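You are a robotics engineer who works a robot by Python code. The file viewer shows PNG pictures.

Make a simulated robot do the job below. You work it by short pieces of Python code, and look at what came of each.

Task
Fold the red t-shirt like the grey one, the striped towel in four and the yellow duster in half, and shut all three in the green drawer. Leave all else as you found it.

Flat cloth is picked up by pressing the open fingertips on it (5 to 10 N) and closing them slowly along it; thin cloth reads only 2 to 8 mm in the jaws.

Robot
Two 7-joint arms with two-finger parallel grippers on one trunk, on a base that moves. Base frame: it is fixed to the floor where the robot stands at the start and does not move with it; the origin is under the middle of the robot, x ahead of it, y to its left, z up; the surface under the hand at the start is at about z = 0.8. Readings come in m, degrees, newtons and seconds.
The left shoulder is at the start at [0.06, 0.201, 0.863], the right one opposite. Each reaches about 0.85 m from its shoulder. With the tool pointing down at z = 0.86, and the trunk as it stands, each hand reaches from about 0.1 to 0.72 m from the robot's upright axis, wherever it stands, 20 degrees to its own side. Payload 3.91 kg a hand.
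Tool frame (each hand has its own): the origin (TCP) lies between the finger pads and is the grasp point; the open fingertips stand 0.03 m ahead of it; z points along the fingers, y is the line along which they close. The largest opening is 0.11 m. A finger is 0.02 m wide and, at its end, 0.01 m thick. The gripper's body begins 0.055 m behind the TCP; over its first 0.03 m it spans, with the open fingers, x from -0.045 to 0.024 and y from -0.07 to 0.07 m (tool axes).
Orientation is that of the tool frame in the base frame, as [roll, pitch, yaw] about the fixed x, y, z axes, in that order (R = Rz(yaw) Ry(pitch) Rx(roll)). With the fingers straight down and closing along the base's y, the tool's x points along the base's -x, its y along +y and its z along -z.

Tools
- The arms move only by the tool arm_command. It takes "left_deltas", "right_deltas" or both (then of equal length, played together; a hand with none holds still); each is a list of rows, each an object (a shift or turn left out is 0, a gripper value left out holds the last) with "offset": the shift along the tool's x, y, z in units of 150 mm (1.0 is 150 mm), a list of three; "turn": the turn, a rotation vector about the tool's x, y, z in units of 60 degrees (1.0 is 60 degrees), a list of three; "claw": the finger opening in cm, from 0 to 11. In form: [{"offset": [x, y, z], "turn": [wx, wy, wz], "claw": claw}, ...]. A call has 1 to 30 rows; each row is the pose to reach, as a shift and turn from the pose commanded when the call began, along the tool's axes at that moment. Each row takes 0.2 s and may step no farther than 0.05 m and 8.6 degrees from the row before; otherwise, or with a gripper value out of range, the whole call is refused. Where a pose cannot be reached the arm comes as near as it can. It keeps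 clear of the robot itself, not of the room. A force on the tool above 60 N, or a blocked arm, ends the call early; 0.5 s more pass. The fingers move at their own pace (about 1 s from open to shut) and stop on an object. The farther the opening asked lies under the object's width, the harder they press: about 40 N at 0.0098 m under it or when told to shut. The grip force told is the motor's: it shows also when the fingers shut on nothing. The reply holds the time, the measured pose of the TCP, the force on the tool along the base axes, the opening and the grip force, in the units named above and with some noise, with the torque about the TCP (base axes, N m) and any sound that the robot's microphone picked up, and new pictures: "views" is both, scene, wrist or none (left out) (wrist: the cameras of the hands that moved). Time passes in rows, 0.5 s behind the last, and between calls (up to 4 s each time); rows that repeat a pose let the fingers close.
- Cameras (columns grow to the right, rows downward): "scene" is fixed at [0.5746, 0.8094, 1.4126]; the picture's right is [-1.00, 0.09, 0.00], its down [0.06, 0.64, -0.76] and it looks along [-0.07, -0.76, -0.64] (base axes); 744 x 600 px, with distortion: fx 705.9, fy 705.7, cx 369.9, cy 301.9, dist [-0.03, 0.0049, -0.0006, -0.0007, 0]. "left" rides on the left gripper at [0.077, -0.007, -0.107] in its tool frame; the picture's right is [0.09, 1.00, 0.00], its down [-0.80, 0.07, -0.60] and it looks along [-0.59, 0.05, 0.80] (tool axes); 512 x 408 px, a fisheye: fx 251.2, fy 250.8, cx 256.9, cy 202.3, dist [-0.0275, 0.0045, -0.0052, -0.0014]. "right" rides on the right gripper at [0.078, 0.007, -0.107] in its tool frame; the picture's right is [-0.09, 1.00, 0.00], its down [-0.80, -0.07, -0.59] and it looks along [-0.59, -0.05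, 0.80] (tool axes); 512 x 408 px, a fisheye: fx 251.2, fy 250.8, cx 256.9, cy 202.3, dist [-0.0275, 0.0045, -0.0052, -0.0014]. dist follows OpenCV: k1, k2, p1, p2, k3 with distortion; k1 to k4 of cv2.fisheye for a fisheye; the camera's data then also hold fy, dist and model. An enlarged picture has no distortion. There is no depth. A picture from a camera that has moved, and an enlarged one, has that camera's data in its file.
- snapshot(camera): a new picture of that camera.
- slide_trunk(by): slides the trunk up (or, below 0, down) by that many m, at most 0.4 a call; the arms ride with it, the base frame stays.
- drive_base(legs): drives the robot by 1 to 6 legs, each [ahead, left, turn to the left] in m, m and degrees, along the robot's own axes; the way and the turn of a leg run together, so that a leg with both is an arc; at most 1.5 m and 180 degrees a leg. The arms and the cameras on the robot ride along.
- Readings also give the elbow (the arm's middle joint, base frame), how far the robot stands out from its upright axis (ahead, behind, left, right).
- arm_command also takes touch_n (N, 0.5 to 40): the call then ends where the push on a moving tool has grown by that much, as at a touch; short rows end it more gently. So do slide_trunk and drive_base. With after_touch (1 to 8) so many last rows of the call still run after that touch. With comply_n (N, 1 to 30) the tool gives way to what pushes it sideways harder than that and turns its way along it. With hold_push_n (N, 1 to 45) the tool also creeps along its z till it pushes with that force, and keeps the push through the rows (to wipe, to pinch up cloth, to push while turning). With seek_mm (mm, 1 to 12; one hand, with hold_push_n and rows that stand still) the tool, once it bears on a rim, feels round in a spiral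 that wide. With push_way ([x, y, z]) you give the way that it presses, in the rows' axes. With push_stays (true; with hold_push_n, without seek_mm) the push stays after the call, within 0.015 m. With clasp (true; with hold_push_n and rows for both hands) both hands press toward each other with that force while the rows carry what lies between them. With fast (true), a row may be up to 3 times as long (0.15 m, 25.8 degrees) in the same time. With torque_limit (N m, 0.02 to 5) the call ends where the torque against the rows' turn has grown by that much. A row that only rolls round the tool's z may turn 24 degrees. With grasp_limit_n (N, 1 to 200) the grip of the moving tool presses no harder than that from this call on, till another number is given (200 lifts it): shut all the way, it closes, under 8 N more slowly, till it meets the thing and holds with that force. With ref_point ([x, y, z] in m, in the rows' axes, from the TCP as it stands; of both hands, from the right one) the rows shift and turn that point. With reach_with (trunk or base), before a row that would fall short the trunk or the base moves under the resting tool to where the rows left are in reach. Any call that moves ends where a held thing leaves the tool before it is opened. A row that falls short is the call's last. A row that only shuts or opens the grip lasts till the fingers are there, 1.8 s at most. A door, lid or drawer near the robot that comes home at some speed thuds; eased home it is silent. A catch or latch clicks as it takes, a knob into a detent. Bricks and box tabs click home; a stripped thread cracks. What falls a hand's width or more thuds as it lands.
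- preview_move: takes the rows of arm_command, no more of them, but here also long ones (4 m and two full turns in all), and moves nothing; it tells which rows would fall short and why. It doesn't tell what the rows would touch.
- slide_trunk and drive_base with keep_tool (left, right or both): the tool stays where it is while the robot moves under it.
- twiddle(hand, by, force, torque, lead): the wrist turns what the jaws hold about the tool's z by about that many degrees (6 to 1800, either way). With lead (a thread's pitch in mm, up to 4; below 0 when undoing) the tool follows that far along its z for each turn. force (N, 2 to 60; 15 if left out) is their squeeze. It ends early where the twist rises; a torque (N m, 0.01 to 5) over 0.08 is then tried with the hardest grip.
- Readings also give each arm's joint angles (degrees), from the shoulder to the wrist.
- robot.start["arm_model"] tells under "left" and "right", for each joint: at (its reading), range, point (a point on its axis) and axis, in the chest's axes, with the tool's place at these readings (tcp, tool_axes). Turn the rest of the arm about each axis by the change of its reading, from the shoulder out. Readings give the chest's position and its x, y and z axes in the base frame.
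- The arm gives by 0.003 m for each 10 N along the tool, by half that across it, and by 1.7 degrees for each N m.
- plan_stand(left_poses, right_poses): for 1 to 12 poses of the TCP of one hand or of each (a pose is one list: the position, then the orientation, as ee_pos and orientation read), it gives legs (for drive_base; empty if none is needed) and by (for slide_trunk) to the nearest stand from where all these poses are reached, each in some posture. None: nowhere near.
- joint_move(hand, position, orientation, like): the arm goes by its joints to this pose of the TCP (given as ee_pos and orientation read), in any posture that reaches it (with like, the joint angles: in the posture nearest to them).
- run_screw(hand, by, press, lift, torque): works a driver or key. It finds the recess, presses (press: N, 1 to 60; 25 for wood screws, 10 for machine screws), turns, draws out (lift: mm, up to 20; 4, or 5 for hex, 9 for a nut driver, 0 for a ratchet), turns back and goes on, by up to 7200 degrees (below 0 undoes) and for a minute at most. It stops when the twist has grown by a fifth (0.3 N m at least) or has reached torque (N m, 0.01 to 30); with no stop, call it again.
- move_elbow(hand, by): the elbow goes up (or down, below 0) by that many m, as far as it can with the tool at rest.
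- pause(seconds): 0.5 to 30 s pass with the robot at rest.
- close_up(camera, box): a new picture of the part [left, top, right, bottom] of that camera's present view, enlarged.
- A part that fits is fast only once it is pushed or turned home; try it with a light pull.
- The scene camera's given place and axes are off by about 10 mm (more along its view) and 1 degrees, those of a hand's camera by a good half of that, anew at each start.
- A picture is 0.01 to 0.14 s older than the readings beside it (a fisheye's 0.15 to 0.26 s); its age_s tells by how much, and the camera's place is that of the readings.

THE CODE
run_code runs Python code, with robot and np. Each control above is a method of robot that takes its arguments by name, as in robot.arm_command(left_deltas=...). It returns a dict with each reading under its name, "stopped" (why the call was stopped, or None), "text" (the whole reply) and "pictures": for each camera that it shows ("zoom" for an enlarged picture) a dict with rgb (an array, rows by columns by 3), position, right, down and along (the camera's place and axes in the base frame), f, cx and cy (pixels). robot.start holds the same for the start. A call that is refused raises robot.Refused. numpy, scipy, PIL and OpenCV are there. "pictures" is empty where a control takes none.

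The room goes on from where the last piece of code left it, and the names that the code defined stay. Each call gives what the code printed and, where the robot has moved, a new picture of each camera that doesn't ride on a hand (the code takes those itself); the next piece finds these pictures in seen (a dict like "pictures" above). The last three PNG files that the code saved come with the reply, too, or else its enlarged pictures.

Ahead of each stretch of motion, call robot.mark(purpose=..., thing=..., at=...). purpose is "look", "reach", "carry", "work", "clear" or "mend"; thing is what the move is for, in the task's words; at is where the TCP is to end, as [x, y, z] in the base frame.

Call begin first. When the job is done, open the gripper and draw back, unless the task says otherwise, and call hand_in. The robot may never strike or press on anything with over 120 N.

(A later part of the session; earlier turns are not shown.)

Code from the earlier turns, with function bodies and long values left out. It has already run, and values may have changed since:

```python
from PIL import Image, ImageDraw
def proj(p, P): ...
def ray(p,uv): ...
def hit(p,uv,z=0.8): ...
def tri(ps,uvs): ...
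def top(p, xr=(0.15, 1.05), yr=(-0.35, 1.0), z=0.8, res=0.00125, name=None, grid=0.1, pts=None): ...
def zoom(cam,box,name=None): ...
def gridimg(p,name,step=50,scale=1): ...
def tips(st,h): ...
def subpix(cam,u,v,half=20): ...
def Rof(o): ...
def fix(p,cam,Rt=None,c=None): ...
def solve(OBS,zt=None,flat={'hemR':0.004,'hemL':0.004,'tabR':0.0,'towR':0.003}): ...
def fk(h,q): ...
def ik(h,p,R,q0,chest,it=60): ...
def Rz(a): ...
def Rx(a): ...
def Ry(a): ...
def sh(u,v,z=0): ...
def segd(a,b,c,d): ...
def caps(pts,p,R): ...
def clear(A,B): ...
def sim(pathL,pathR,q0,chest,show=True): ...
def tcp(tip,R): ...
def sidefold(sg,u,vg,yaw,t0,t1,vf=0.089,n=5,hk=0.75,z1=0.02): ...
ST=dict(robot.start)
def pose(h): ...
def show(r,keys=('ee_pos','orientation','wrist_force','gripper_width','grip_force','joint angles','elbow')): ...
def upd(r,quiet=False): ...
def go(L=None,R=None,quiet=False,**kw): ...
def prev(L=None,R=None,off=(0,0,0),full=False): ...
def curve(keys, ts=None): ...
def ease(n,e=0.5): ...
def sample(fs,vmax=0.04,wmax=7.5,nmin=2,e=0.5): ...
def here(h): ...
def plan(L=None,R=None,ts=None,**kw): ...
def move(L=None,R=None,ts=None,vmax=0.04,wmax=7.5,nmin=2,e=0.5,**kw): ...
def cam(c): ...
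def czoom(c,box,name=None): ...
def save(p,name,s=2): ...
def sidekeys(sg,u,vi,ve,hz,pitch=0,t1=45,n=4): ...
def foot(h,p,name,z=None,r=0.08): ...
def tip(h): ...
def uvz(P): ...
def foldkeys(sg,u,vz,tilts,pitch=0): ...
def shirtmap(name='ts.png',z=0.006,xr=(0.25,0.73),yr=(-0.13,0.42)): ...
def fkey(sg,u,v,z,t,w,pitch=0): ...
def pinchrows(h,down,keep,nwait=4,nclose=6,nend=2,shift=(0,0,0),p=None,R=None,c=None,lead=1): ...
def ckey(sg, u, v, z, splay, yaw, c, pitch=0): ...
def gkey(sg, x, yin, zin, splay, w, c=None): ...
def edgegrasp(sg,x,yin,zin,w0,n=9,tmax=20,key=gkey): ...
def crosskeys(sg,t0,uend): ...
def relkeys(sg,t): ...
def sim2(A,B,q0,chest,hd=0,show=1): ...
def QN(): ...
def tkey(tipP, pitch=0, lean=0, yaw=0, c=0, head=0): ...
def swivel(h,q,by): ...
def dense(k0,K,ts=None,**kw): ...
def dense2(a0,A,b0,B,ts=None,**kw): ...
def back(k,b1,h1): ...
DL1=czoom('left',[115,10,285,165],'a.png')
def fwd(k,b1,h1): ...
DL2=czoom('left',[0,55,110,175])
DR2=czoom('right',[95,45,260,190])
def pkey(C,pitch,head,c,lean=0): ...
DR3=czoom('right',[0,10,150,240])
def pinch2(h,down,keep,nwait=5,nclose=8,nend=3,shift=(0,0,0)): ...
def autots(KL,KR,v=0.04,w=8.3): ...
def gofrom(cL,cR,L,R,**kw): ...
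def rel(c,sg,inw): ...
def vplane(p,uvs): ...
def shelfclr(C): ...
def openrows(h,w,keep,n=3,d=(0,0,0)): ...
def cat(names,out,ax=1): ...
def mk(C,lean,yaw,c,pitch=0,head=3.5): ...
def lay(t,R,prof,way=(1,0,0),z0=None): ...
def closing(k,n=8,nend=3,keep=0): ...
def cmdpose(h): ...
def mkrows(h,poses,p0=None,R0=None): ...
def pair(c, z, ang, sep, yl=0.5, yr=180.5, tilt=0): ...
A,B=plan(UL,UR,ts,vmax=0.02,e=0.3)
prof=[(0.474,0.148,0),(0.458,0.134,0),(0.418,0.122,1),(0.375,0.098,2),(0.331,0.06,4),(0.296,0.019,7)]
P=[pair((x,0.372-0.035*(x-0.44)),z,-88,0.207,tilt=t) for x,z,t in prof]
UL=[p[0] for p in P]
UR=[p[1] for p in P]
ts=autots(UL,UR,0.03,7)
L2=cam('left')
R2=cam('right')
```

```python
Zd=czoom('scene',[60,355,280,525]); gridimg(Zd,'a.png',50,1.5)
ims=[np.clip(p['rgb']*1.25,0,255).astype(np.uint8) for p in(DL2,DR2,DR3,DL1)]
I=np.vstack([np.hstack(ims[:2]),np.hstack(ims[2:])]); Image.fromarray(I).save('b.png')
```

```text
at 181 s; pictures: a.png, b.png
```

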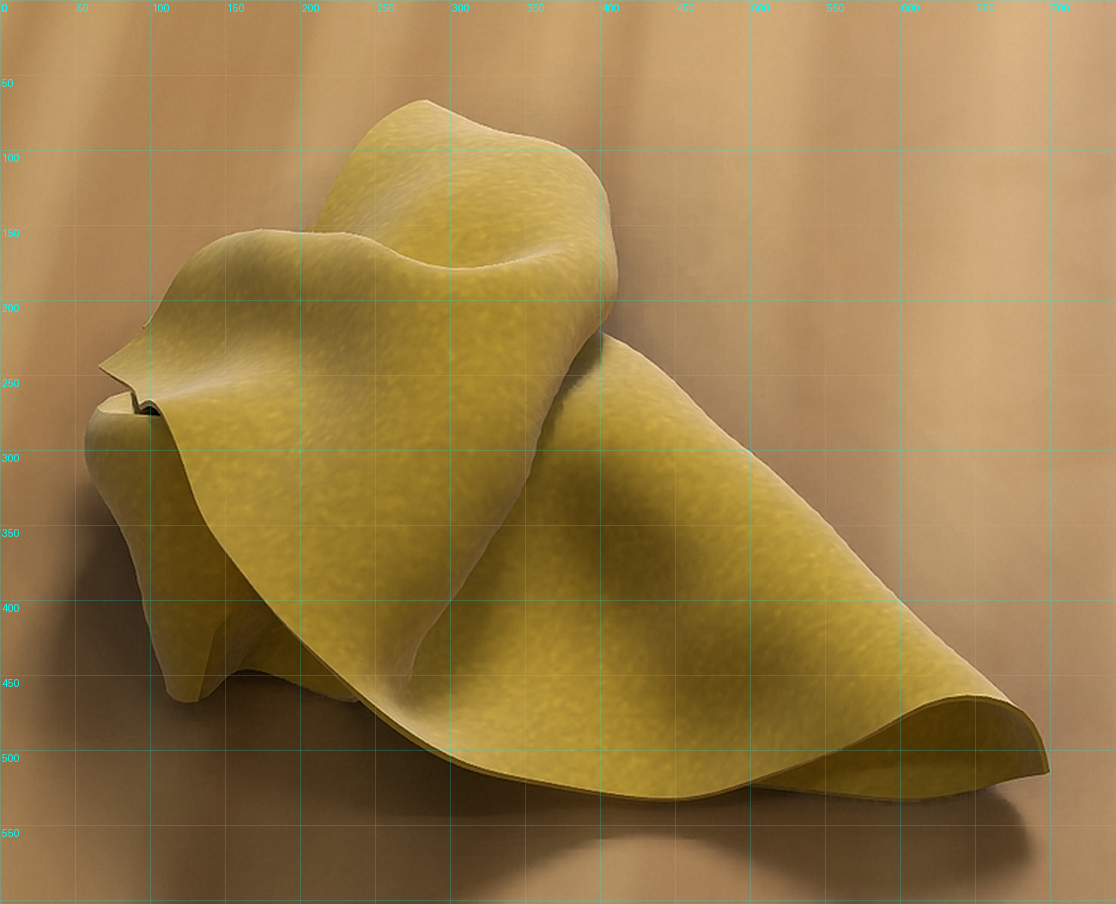

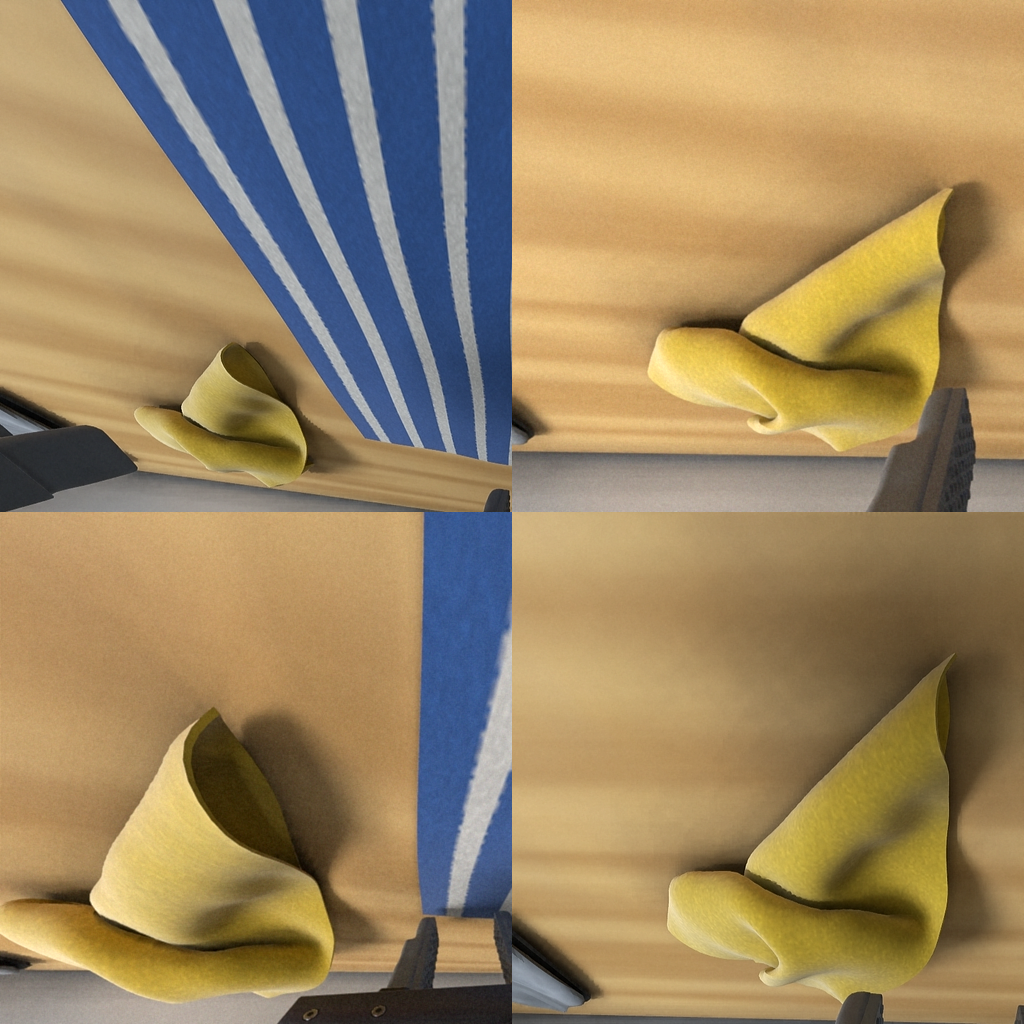

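```python
XA,e=tri([Zd,DR2,DL1,DR3],[(699,514),(440,188),(443,142),(213,196)]); print('A',XA,e)
XB,e=tri([Zd,DR2,DL2,DR3],[(66,245),(326,450),(272,487),(265,485)]); print('B',XB,e)
# edge from A to B: scene pixels against the edge curve in DR2
sc=[(699,514),(690,482),(660,464),(620,468),(560,497),(500,522),(440,532),(380,525),(310,510),(250,474),(190,415),(135,345),(107,272),(88,258),(66,245)]
cv=np.array([(440,188),(432,205),(427,225),(427,250),(432,270),(428,300),(428,340),(427,370),(420,395),(405,425),(380,440),(350,443),(326,450)],float)
t=np.linspace(0,len(cv)-1,300); cvd=np.c_[np.interp(t,range(len(cv)),cv[:,0]),np.interp(t,range(len(cv)),cv[:,1])]
E=[]
for s in sc:
    best=min((tri([Zd,DR2],[s,c])[::-1] for c in cvd[::3]),key=lambda r:r[0][0]); E.append(best[1]); print(s,best[1],best[0])
E=np.array(E); print('len',np.linalg.norm(np.diff(E,axis=0),axis=1).sum())
print('other',tri([Zd,DR2,DL1],[(283,66),(137,372),(156,405)]))
```

```text
A [0.6377 0.417  0.8122] [0.0004, 0.0022, 0.0017, 0.0012]
B [0.8219 0.3427 0.8472] [0.0078, 0.0065, 0.0024, 0.0011]
(699, 514) [0.6371 0.4176 0.813 ] [0.0002, 0.0002]
(690, 482) [0.6389 0.4141 0.8242] [0.0001, 0.0001]
(660, 464) [0.6467 0.4133 0.8328] [0.0, 0.0]
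(620, 468) [0.6575 0.4158 0.8356] [0.0, 0.0]
(560, 497) [0.6757 0.4159 0.8237] [0.0001, 0.0001]
(500, 522) [0.6941 0.4157 0.813 ] [0.0001, 0.0001]
(440, 532) [0.7116 0.4152 0.8085] [0.0004, 0.0004]
(380, 525) [0.7275 0.4158 0.8151] [0.0002, 0.0002]
(310, 510) [0.7453 0.416  0.8253] [0.0001, 0.0001]
(250, 474) [0.7603 0.411  0.8359] [0.0006, 0.0006]
(190, 415) [0.7764 0.3987 0.8493] [0.0002, 0.0002]
(135, 345) [0.7971 0.3723 0.8484] [0.0003, 0.0003]
(107, 272) [0.8088 0.3495 0.8505] [0.0022, 0.0022]
(88, 258) [0.8143 0.3468 0.8499] [0.0049, 0.0049]
(66, 245) [0.8208 0.3439 0.8489] [0.0077, 0.0077]
len 0.2497357891106511
other (array([0.7834, 0.2329, 0.8123]), [0.0038, 0.0037, 0.0029])
at 181 s; pictures: none, as the robot has not moved
```

```python
A=openrows('left',0.026,0,d=(-0.003,0,0.001)); B=openrows('right',0.026,0,d=(-0.003,0,0.001))
KL=[tkey([0.292,0.481,0.075],7,0,-86,3.0),tkey([0.45,0.475,0.13],22,-6,-50,4.0),tkey([0.60,0.435,0.075],38,0,0,4.5,head=-25)]
KR=[tkey([0.299,0.273,0.075],7,0,90,3.0),tkey([0.52,0.275,0.16],26,6,52,4.5),tkey([0.775,0.318,0.135],42,0,0,6.0,head=20)]
A2,B2=dense2(A[-1],KL,B[-1],KR,[0,0.13,0.54,1],vmax=0.045,wmax=8.3,e=0.2); A=A+[A[-1]]+A2; B=B+[B[-1]]+B2
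print(len(A),prev(A,B)); sim2(A,B,QN(),ST['chest position'],14.1,show=4);
```

```text
21 every row is in reach
L [-11  28 -11 133 -47  19 -57] 0.0 [0.14 0.53 1.33] R [-44  43  -4 127 -44  26   4] 0.0 [0.25 0.13 1.33] clr 0.105 (1, 1) shelf 0.091
L [ -9  22  -6 133 -42  25 -61] 0.0 [0.11 0.54 1.34] R [-43  39  -1 126 -41  31   2] 0.0 [0.25 0.11 1.34] clr 0.105 (1, 1) shelf 0.084
L [ -6  15  -1 126 -27  33 -62] 0.0 [0.07 0.54 1.35] R [-43  27  -3 122 -37  39   6] 0.0 [0.22 0.05 1.36] clr 0.126 (2, 2) shelf 0.08
L [ -8  24  -2 110 -19  29 -47] 0.0 [0.12 0.54 1.34] R [-36  31 -12 104 -40  35  13] 0.0 [0.25 0.06 1.35] clr 0.114 (3, 3) shelf 0.083
L [ -4  35   2  98  -9  24 -43] 0.0 [0.18 0.55 1.31] R [-25  43 -12  83 -33  28  16] 0.0 [0.31 0.09 1.31] clr 0.116 (3, 3) shelf 0.074
L [ -1  48   5  89  -2  15 -39] 0.0 [0.23 0.55 1.26] R [-17  61 -10  56 -26  27  21] 0.0 [0.38 0.12 1.22] clr 0.135 (3, 4) shelf 0.07
  worst arm-arm 0.104 shelf 0.070 ik 0.000
at 181 s; pictures: scene
```

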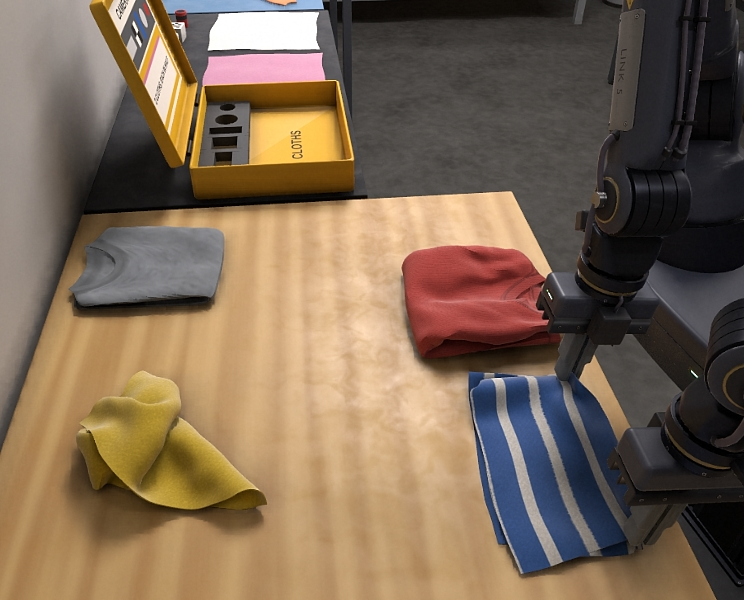

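```python
robot.mark(purpose='clear',thing='striped towel',at=KL[0][0].tolist())
go(A[:7],B[:7],quiet=True)
robot.mark(purpose='reach',thing='yellow duster',at=[0.63,0.42,0.835])
go(A[7:],B[7:])
L2=cam('left');R2=cam('right'); save(L2,'l.png'); save(R2,'r.png'); DB1=czoom('right',[190,20,370,170],'a.png')
```

```text
t 186.5 stopped None base [0.0002, 0.2099, 14.1] chest [0.0025, 0.21, 1.0418]
  left [0.5833, 0.4437, 0.8958] [-179.8, 38.1, 155.1] [0.0, -0.1, 0.1] 0.0433 0.0 [-0.8, 47.5, 6.0, 89.0, -2.7, 14.6, -38.1] [0.233, 0.552, 1.258]
  right [0.7557, 0.3105, 0.9563] [179.9, 41.9, -160.1] [0.8, 0.2, -0.3] 0.0588 0.1 [-16.9, 60.3, -10.7, 56.7, -26.1, 27.0, 20.8] [0.374, 0.118, 1.229]
  >> left joints allow a turn about the tool's z of: [180.0, -260.0] | right joints allow a turn about the tool's z of: [190.0, -210.0]
at 187 s; pictures: scene, l.png, r.png, a.png
```

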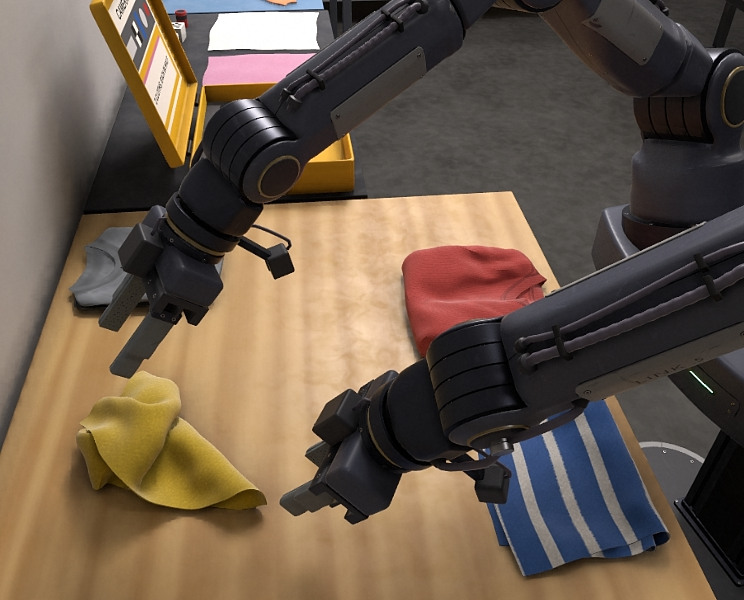

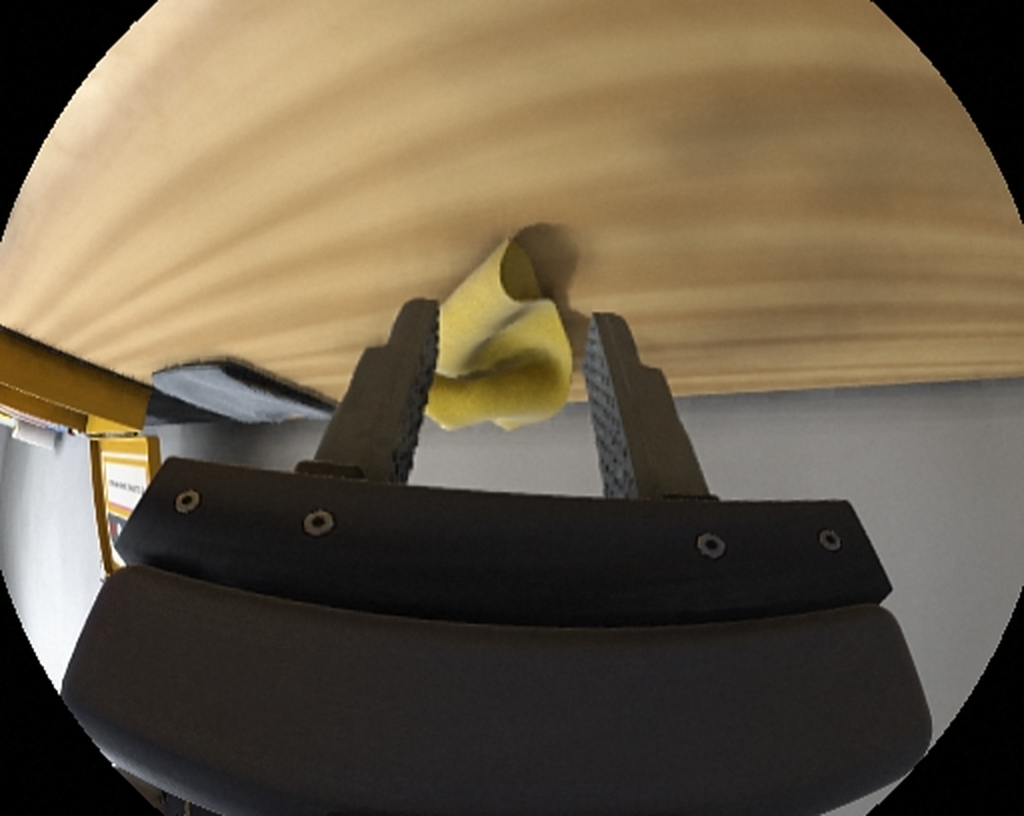

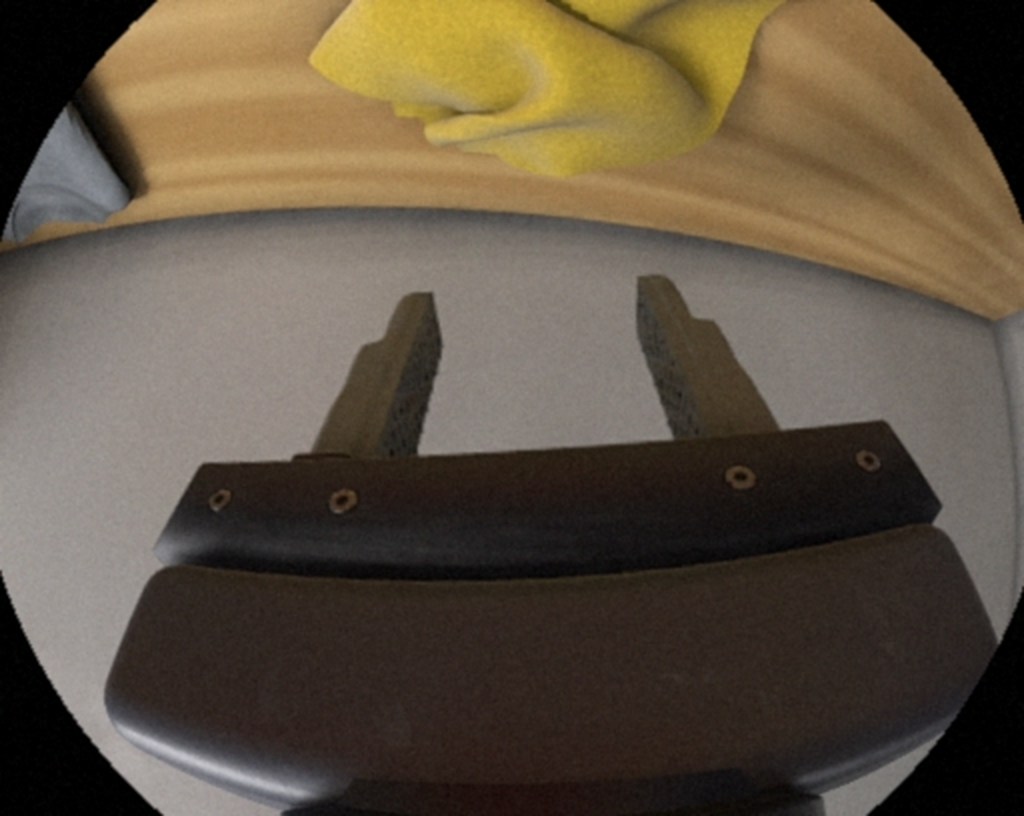

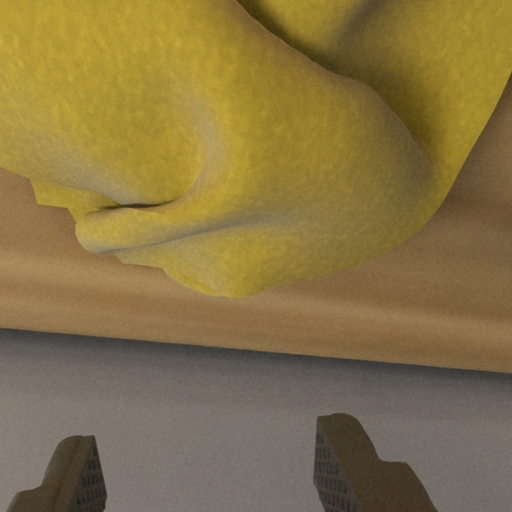

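```python
Zb=czoom('scene',[60,375,160,455],'a.png'); DB2=czoom('right',[190,30,320,110],'b.png')
print(tri([Zd,DB1],[(66,245),(115,255)]),tri([Zd,DB1],[(107,270),(235,297)]),tri([Zd,DB1],[(165,155),(85,235)]))
```

```text
(array([0.8403, 0.305 , 0.8151]), [0.0, 0.0]) (array([0.8102, 0.3463, 0.8515]), [0.0006, 0.0006]) (array([0.8078, 0.2889, 0.8372]), [0.0003, 0.0003])
at 187 s; pictures: a.png, b.png
```

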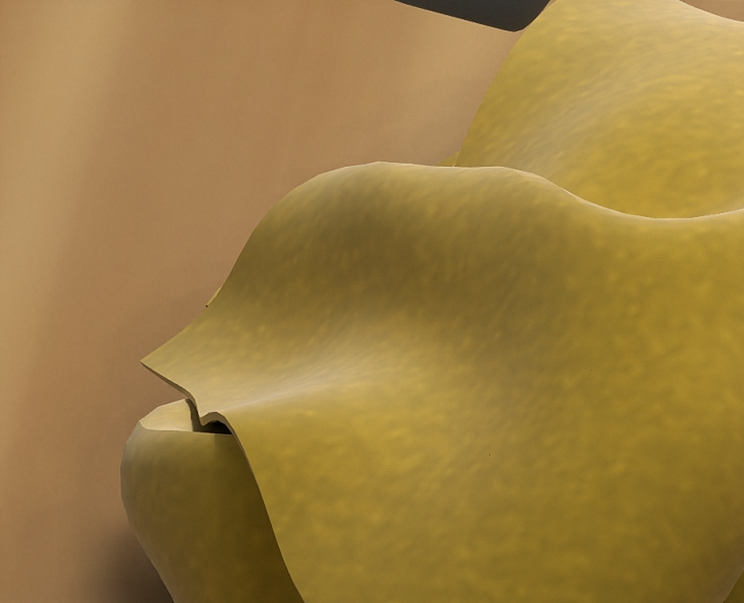

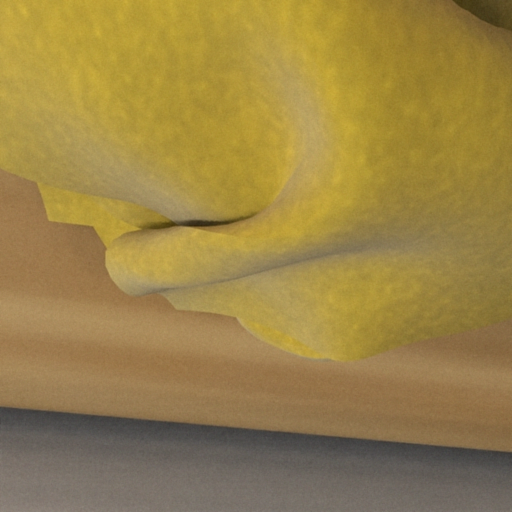

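```python
gA=tkey([0.654,0.4065,0.0105],38,0,0,4.4,head=-25)
KL=[(gA[0]+Rz(-25)@[-0.018,0,0.02],gA[1],4.4),gA]
KR=[tkey([0.68,0.24,0.155],28,26,42,6.0),tkey([0.585,0.20,0.15],8,50,80,6.0)]
A,B=plan(KL,KR,[0,0.52,1],vmax=0.035,wmax=8.3,e=0.2)
A+=closing(gA,6,2); B+=[B[-1]]*8
print(len(A),prev(A,B)); sim2(A,B,QN(),ST['chest position'],14.1,show=50)
robot.mark(purpose='reach',thing='yellow duster',at=gA[0].tolist())
go(A,B,grasp_limit_n=35)
czoom('left',[170,80,350,230],'a.png'); czoom('scene',[180,440,330,560],'b.png');
```

```text
19 every row is in reach
L [ -1  50   6  87  -3  14 -38] 0.0 [0.24 0.55 1.25] R [-14  56  -7  62 -26  26  15] 0.0 [0.37 0.09 1.24] clr 0.13 (3, 3) shelf 0.072
L [ -4  63   4  75  -3  14 -37] 0.0 [0.29 0.53 1.2 ] R [ 47  48  55  90 -12  43 -73] 0.0 [ 0.34 -0.17  1.19] clr 0.18 (3, 5) shelf 0.108
  worst arm-arm 0.127 shelf 0.072 ik 0.000
t 193.1 stopped None base [0.0002, 0.21, 14.1] chest [0.0027, 0.2089, 1.0429]
  left [0.6378, 0.4145, 0.8322] [179.9, 37.9, 154.8] [0.3, -0.1, 0.3] 0.0019 40.2 [-3.7, 62.3, 4.4, 74.9, -3.2, 13.8, -36.8] [0.29, 0.526, 1.197]
  right [0.5825, 0.1765, 0.9657] [-179.0, 50.4, -95.6] [0.5, 0.3, -1.0] 0.0588 0.0 [47.6, 48.6, 56.7, 90.8, -13.9, 43.0, -71.7] [0.334, -0.175, 1.189]
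  >> left joints allow a turn about the tool's z of: [180.0, -260.0] | right joints allow a turn about the tool's z of: [290.0, -130.0]
at 193 s; pictures: scene, a.png, b.png
```

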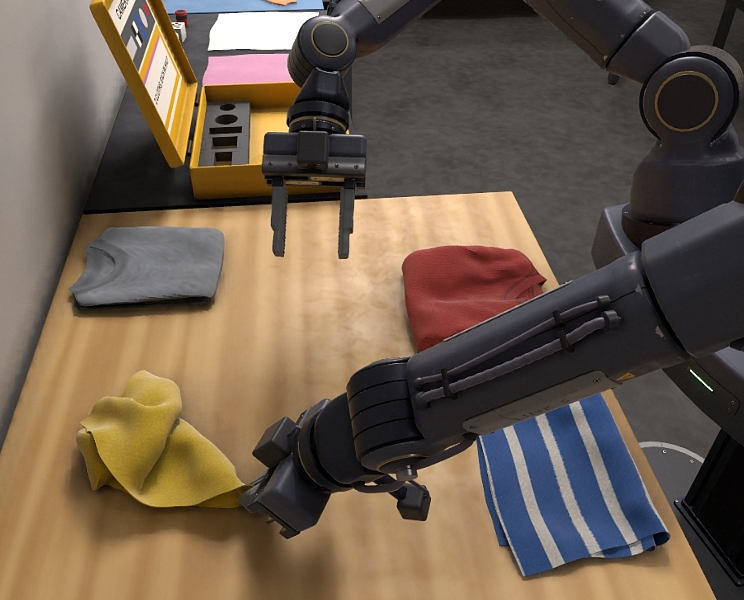

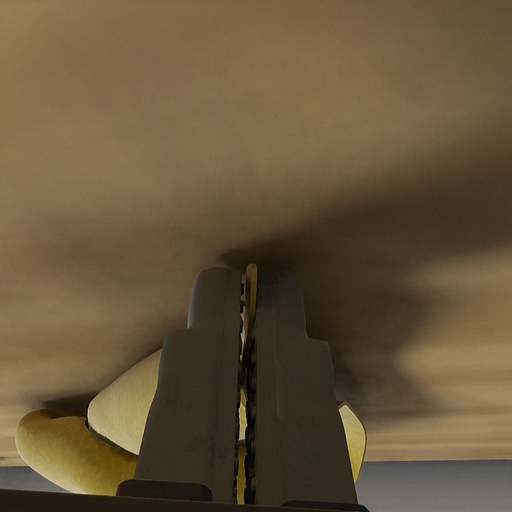

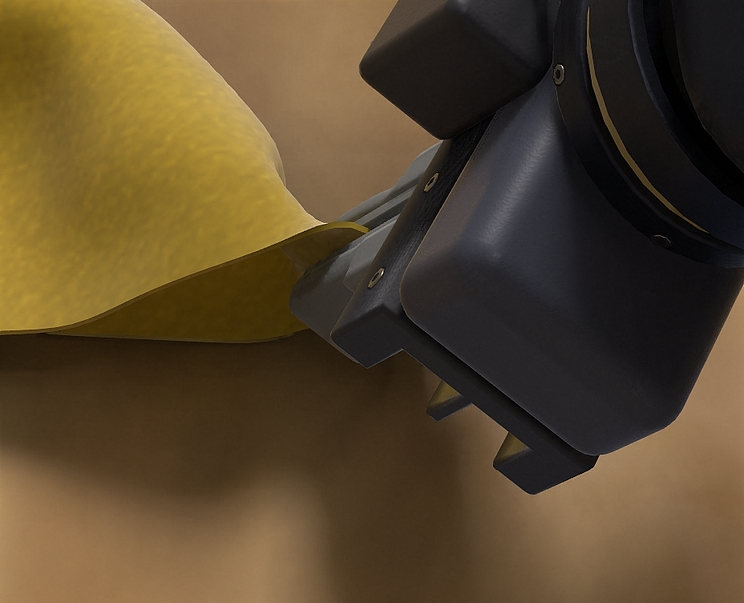

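```python
KL=[tkey([0.665,0.405,0.11],34,-10,-35),tkey([0.64,0.41,0.30],34,2,-65),tkey([0.58,0.42,0.44],36,10,-88)]
ts=autots(KL,None,0.04,7); A,_=plan(KL,None,ts,vmax=0.04,e=0.6); print(len(A),prev(A,None)); sim2(A,None,QN(),ST['chest position'],14.1,show=4);
```

```text
15 every row is in reach
L [ -5  61   3  74  -4  16 -37] 0.0 [0.29 0.52 1.21] R [ 48  49  57  91 -14  43 -72] 0 [ 0.34 -0.18  1.19] clr 0.176 (3, 5) shelf 0.114
L [-16  52  -4  70 -11  30 -38] 0.0 [0.26 0.48 1.27] R [ 48  49  57  91 -14  43 -72] 0 [ 0.34 -0.18  1.19] clr 0.166 (3, 5) shelf 0.142
L [-27  42  -7  63 -22  50 -49] 0.0 [0.21 0.46 1.32] R [ 48  49  57  91 -14  43 -72] 0 [ 0.34 -0.18  1.19] clr 0.232 (3, 5) shelf 0.163
L [-34  34  -7  56 -30  67 -65] 0.0 [0.16 0.45 1.34] R [ 48  49  57  91 -14  43 -72] 0 [ 0.34 -0.18  1.19] clr 0.283 (0, 0) shelf 0.168
L [-36  32  -7  54 -33  72 -70] 0.0 [0.15 0.45 1.35] R [ 48  49  57  91 -14  43 -72] 0 [ 0.34 -0.18  1.19] clr 0.283 (0, 0) shelf 0.168
  worst arm-arm 0.162 shelf 0.114 ik 0.000
at 193 s; pictures: scene
```

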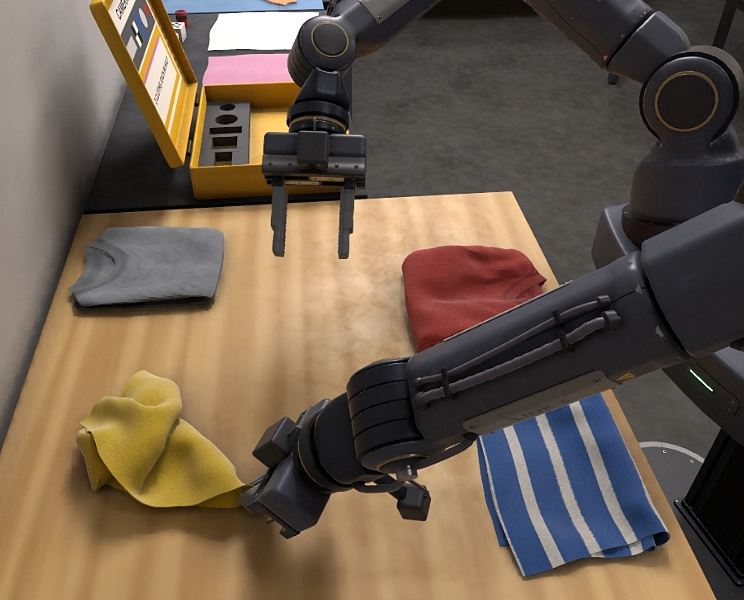

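```python
robot.mark(purpose='work',thing='yellow duster',at=KL[-1][0].tolist())
move(KL,None,ts,vmax=0.04,e=0.6)
R2=cam('right'); save(R2,'r.png'); L2=cam('left'); save(L2,'l.png'); Zs=czoom('scene',[170,30,600,400]); gridimg(Zs,'a.png',50,1.4)
```

```text
t 196.6 stopped None base [0.0002, 0.21, 14.1] chest [0.0022, 0.2087, 1.0429]
  left [0.5634, 0.4138, 1.2626] [143.3, -7.1, 97.8] [0.1, 0.0, 0.0] 0.0019 39.5 [-37.6, 32.0, -8.5, 53.9, -32.4, 72.0, -70.1] [0.148, 0.449, 1.35]
  right [0.5827, 0.1762, 0.9657] [-179.0, 50.4, -95.6] [0.7, 0.0, -0.7] 0.0588 0.1 [47.5, 48.7, 56.6, 90.6, -13.9, 43.1, -71.7] [0.335, -0.175, 1.189]
  >> left joints allow a turn about the tool's z of: [110.0, -270.0]
at 199 s; pictures: scene, r.png, l.png, a.png
```

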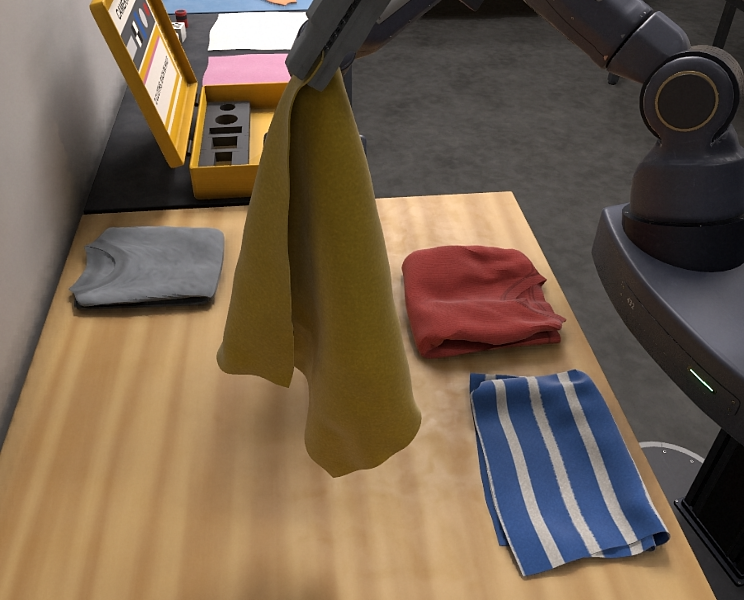

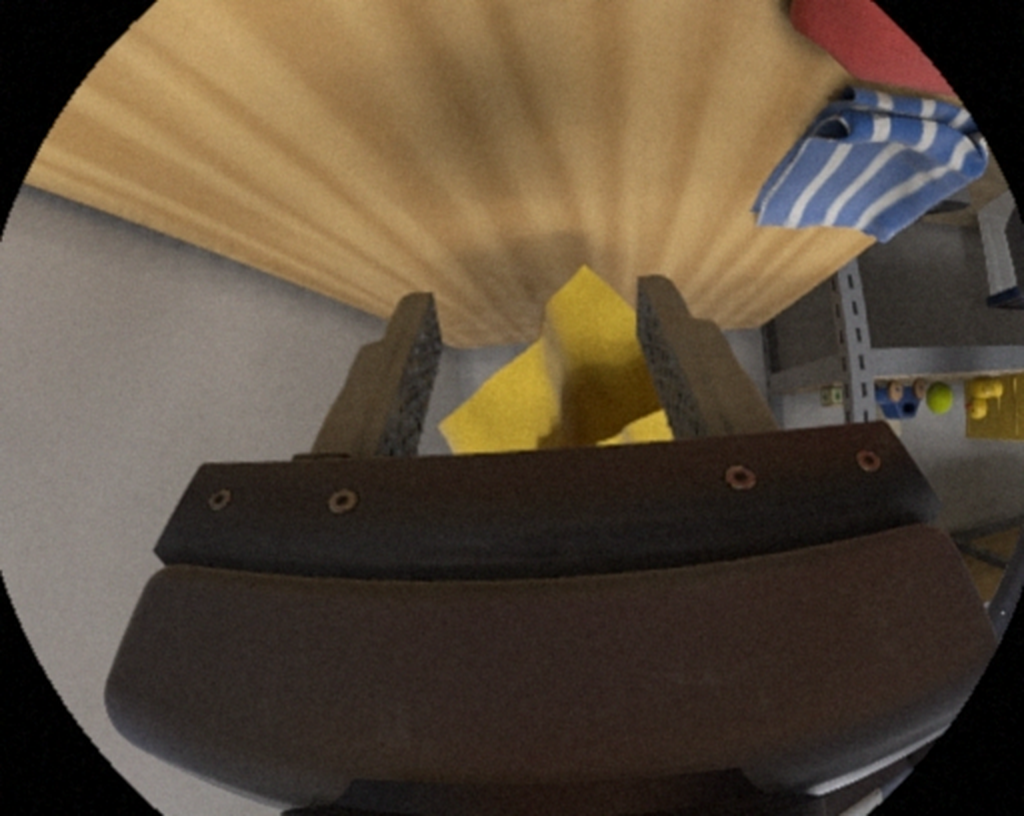

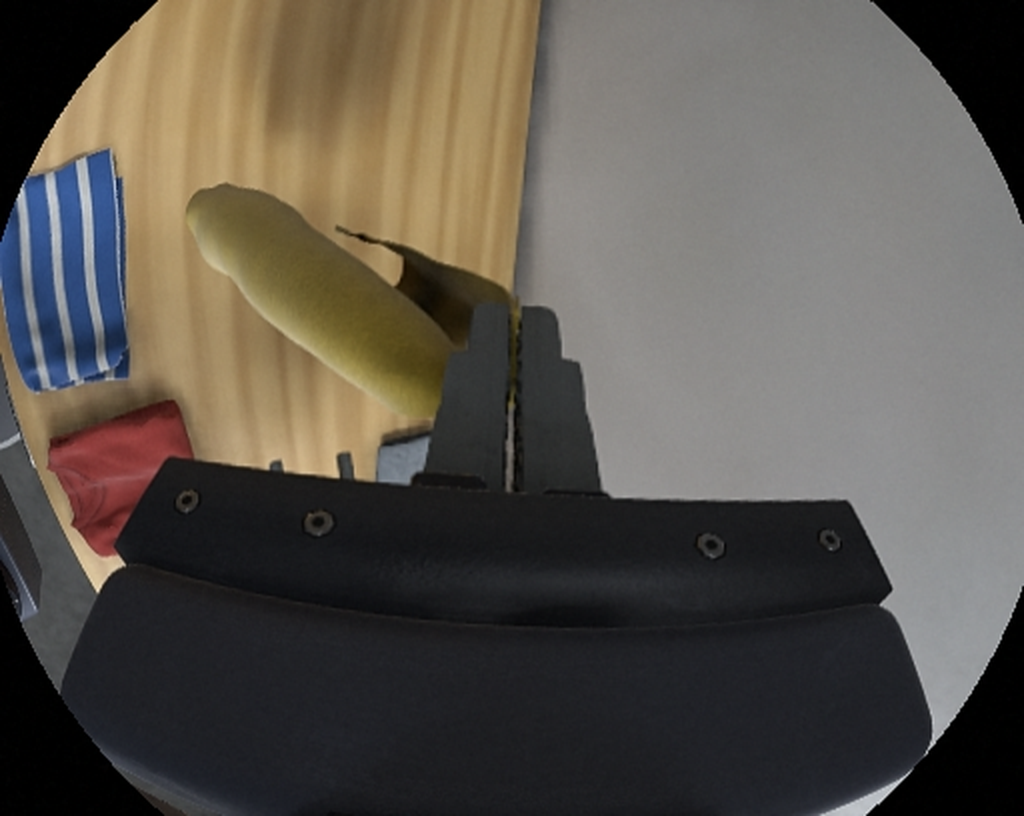

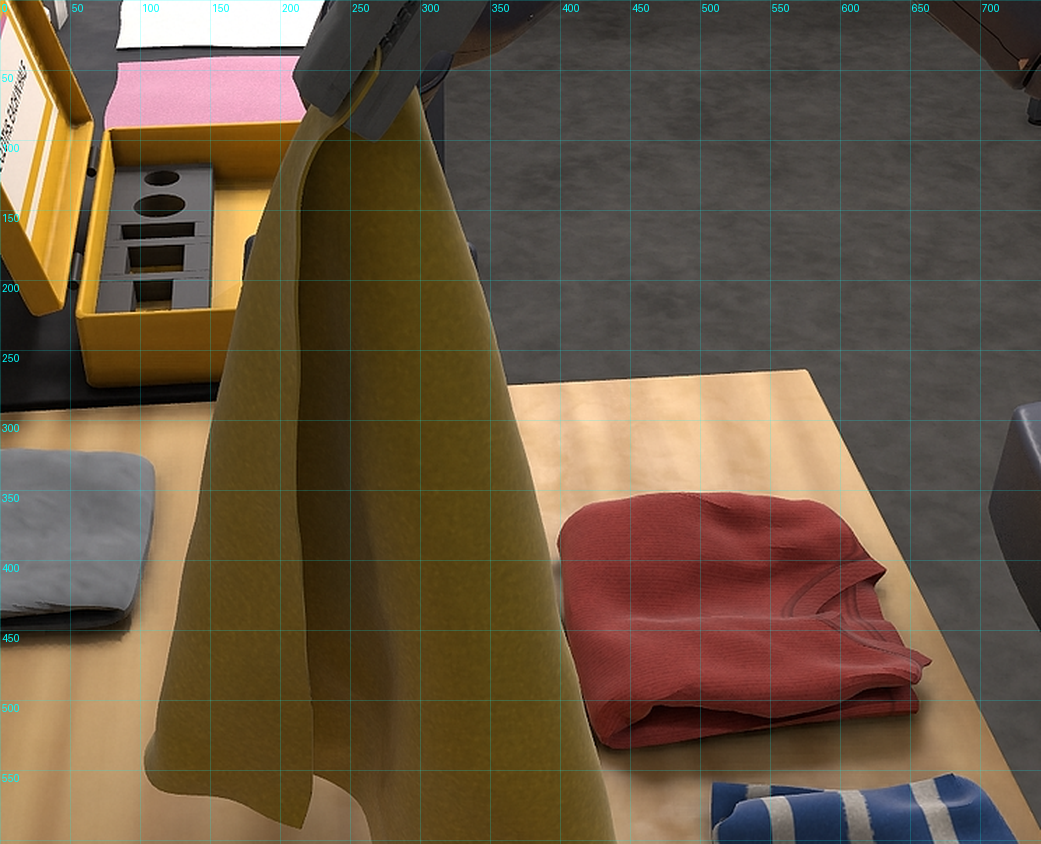

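```python
S=cam('scene')
print('D',tri([S,L2],[(289,387),(168.5,114.5)])); print('C',tri([S,R2],[(333,476),(292.5,132.5)])); print('fold',tri([S,R2],[(218,355),(220,214)])); print(R2['position'],tip('left'))
czoom('right',[200,115,370,240],'a.png'); czoom('left',[80,70,280,230],'b.png');
```

```text
D (array([0.6069, 0.4165, 0.9776]), [0.0021, 0.0021])
C (array([0.5733, 0.4233, 0.8601]), [0.0011, 0.0011])
fold (array([0.671 , 0.3702, 0.9751]), [0.0052, 0.0052])
[0.56932668 0.05563942 0.97978547] [0.58075939 0.41917872 1.23873117]
at 202 s; pictures: a.png, b.png
```

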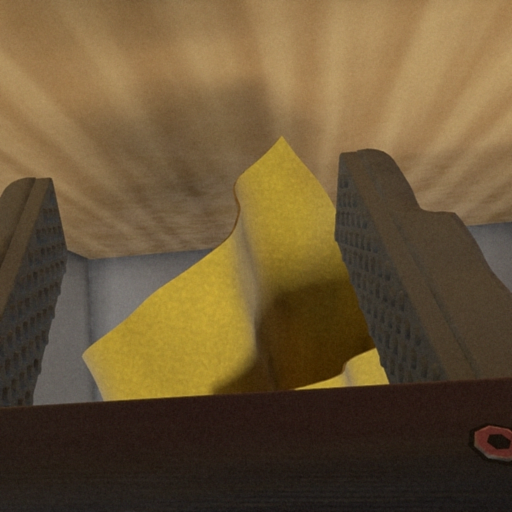

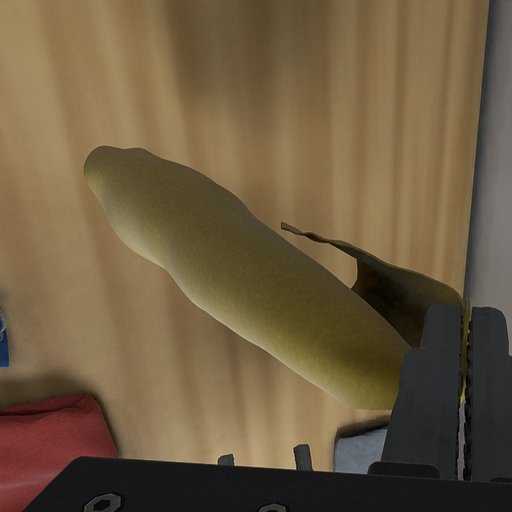

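```python
KR=[tkey([0.585,0.215,0.18],0,82,90,6.0,head=6)]
_,B=plan(None,KR); print(len(B),prev(None,B)); sim2(None,B,QN(),ST['chest position'],14.1,show=40)
robot.mark(purpose='reach',thing='yellow duster',at=[0.57,0.30,0.98])
move(None,KR)
R3=cam('right'); save(R3,'r.png'); ZB=czoom('right',[190,60,370,240],'a.png')
```

```text
6 every row is in reach
L [-38  32  -8  54 -32  72 -70] 0 [0.15 0.45 1.35] R [ 49  52  59  89 -13  44 -75] 0.0 [ 0.34 -0.18  1.17] clr 0.283 (0, 0) shelf 0.172
L [-38  32  -8  54 -32  72 -70] 0 [0.15 0.45 1.35] R [ 54  73  72  79  -4  59 -93] 0.0 [ 0.36 -0.2   1.05] clr 0.283 (0, 0) shelf 0.172
  worst arm-arm 0.283 shelf 0.172 ik 0.000
t 203.9 stopped None base [0.0002, 0.21, 14.1] chest [0.0024, 0.2086, 1.0429]
  left [0.5636, 0.4135, 1.2623] [143.3, -7.0, 97.9] [0.1, 0.0, 0.3] 0.0019 40.3 [-37.6, 32.0, -8.5, 53.9, -32.3, 71.9, -70.0] [0.148, 0.449, 1.35]
  right [0.5884, 0.1848, 0.982] [-179.2, 82.2, -83.5] [0.5, 0.7, -0.6] 0.0588 0.1 [54.8, 72.8, 71.9, 78.9, -3.4, 58.9, -93.1] [0.356, -0.2, 1.047]
  >> right joints allow a turn about the tool's z of: [300.0, -110.0]
at 204 s; pictures: scene, r.png, a.png
```

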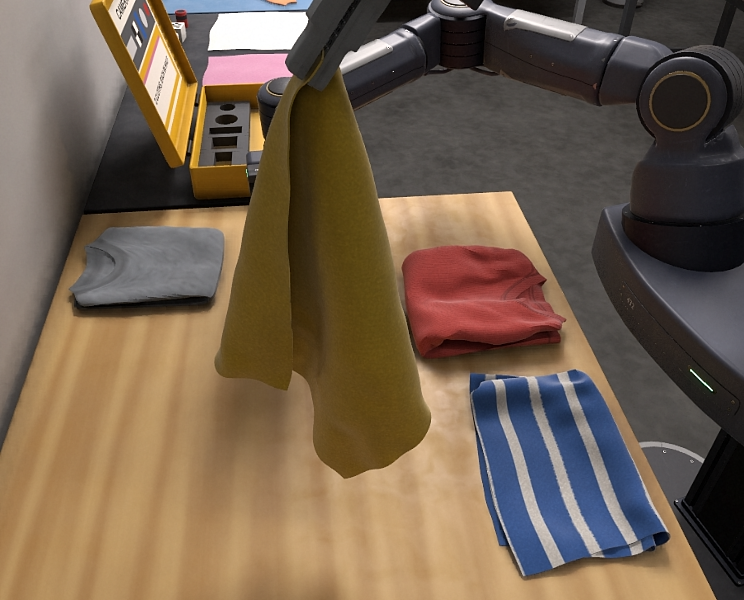

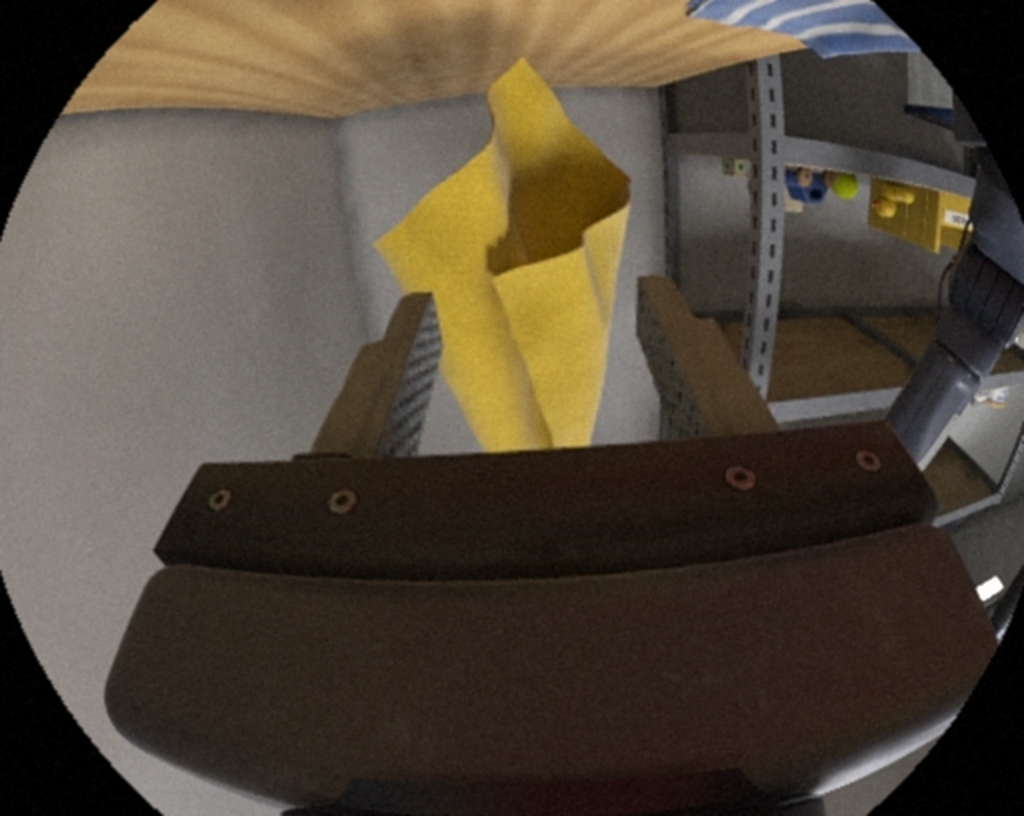

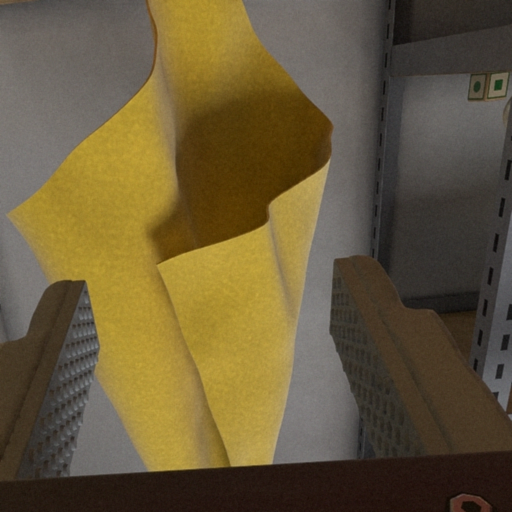

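```python
def onsphere(p,uv,c,r):
    d=ray(p,[uv])[0]; o=p['position']-c; b=d@o; disc=b*b-(o@o-r*r)
    return [np.round(p['position']+d*(-b+s*np.sqrt(max(disc,0))),4) for s in(-1,1)]
tA=tip('left')
for r in(0.255,0.262,0.27): print(r,onsphere(ZB,(157,265),tA,r))
print('edge pt',onsphere(ZB,(268,222),tA,np.hypot(0.262,0.06)),onsphere(ZB,(268,204),tA,np.hypot(0.262,0.08)))
print('stereo with the earlier view',tri([R2,ZB],[(316,210),(268,206)]))
S=cam('scene'); L3=cam('left'); save(L3,'l.png'); R4=cam('right'); print('C',tri([S,R4],[(346,478),(261,29)]))
czoom('left',[100,110,260,240],'b.png');
```

```text
0.255 [array([0.5974, 0.3366, 0.9976]), array([0.595 , 0.6078, 1.0677])]
0.262 [array([0.5975, 0.3246, 0.9945]), array([0.5949, 0.6197, 1.0708])]
0.27 [array([0.5976, 0.3116, 0.9912]), array([0.5947, 0.6327, 1.0741])]
edge pt [array([0.5468, 0.3377, 0.9845]), array([0.4997, 0.5719, 1.033 ])] [array([0.5458, 0.3424, 0.9777]), array([0.5021, 0.5584, 1.0163])]
stereo with the earlier view (array([0.5516, 0.3258, 0.9775]), [0.0032, 0.0032])
C (array([0.5609, 0.4278, 0.8621]), [0.0004, 0.0004])
at 204 s; pictures: l.png, b.png
```

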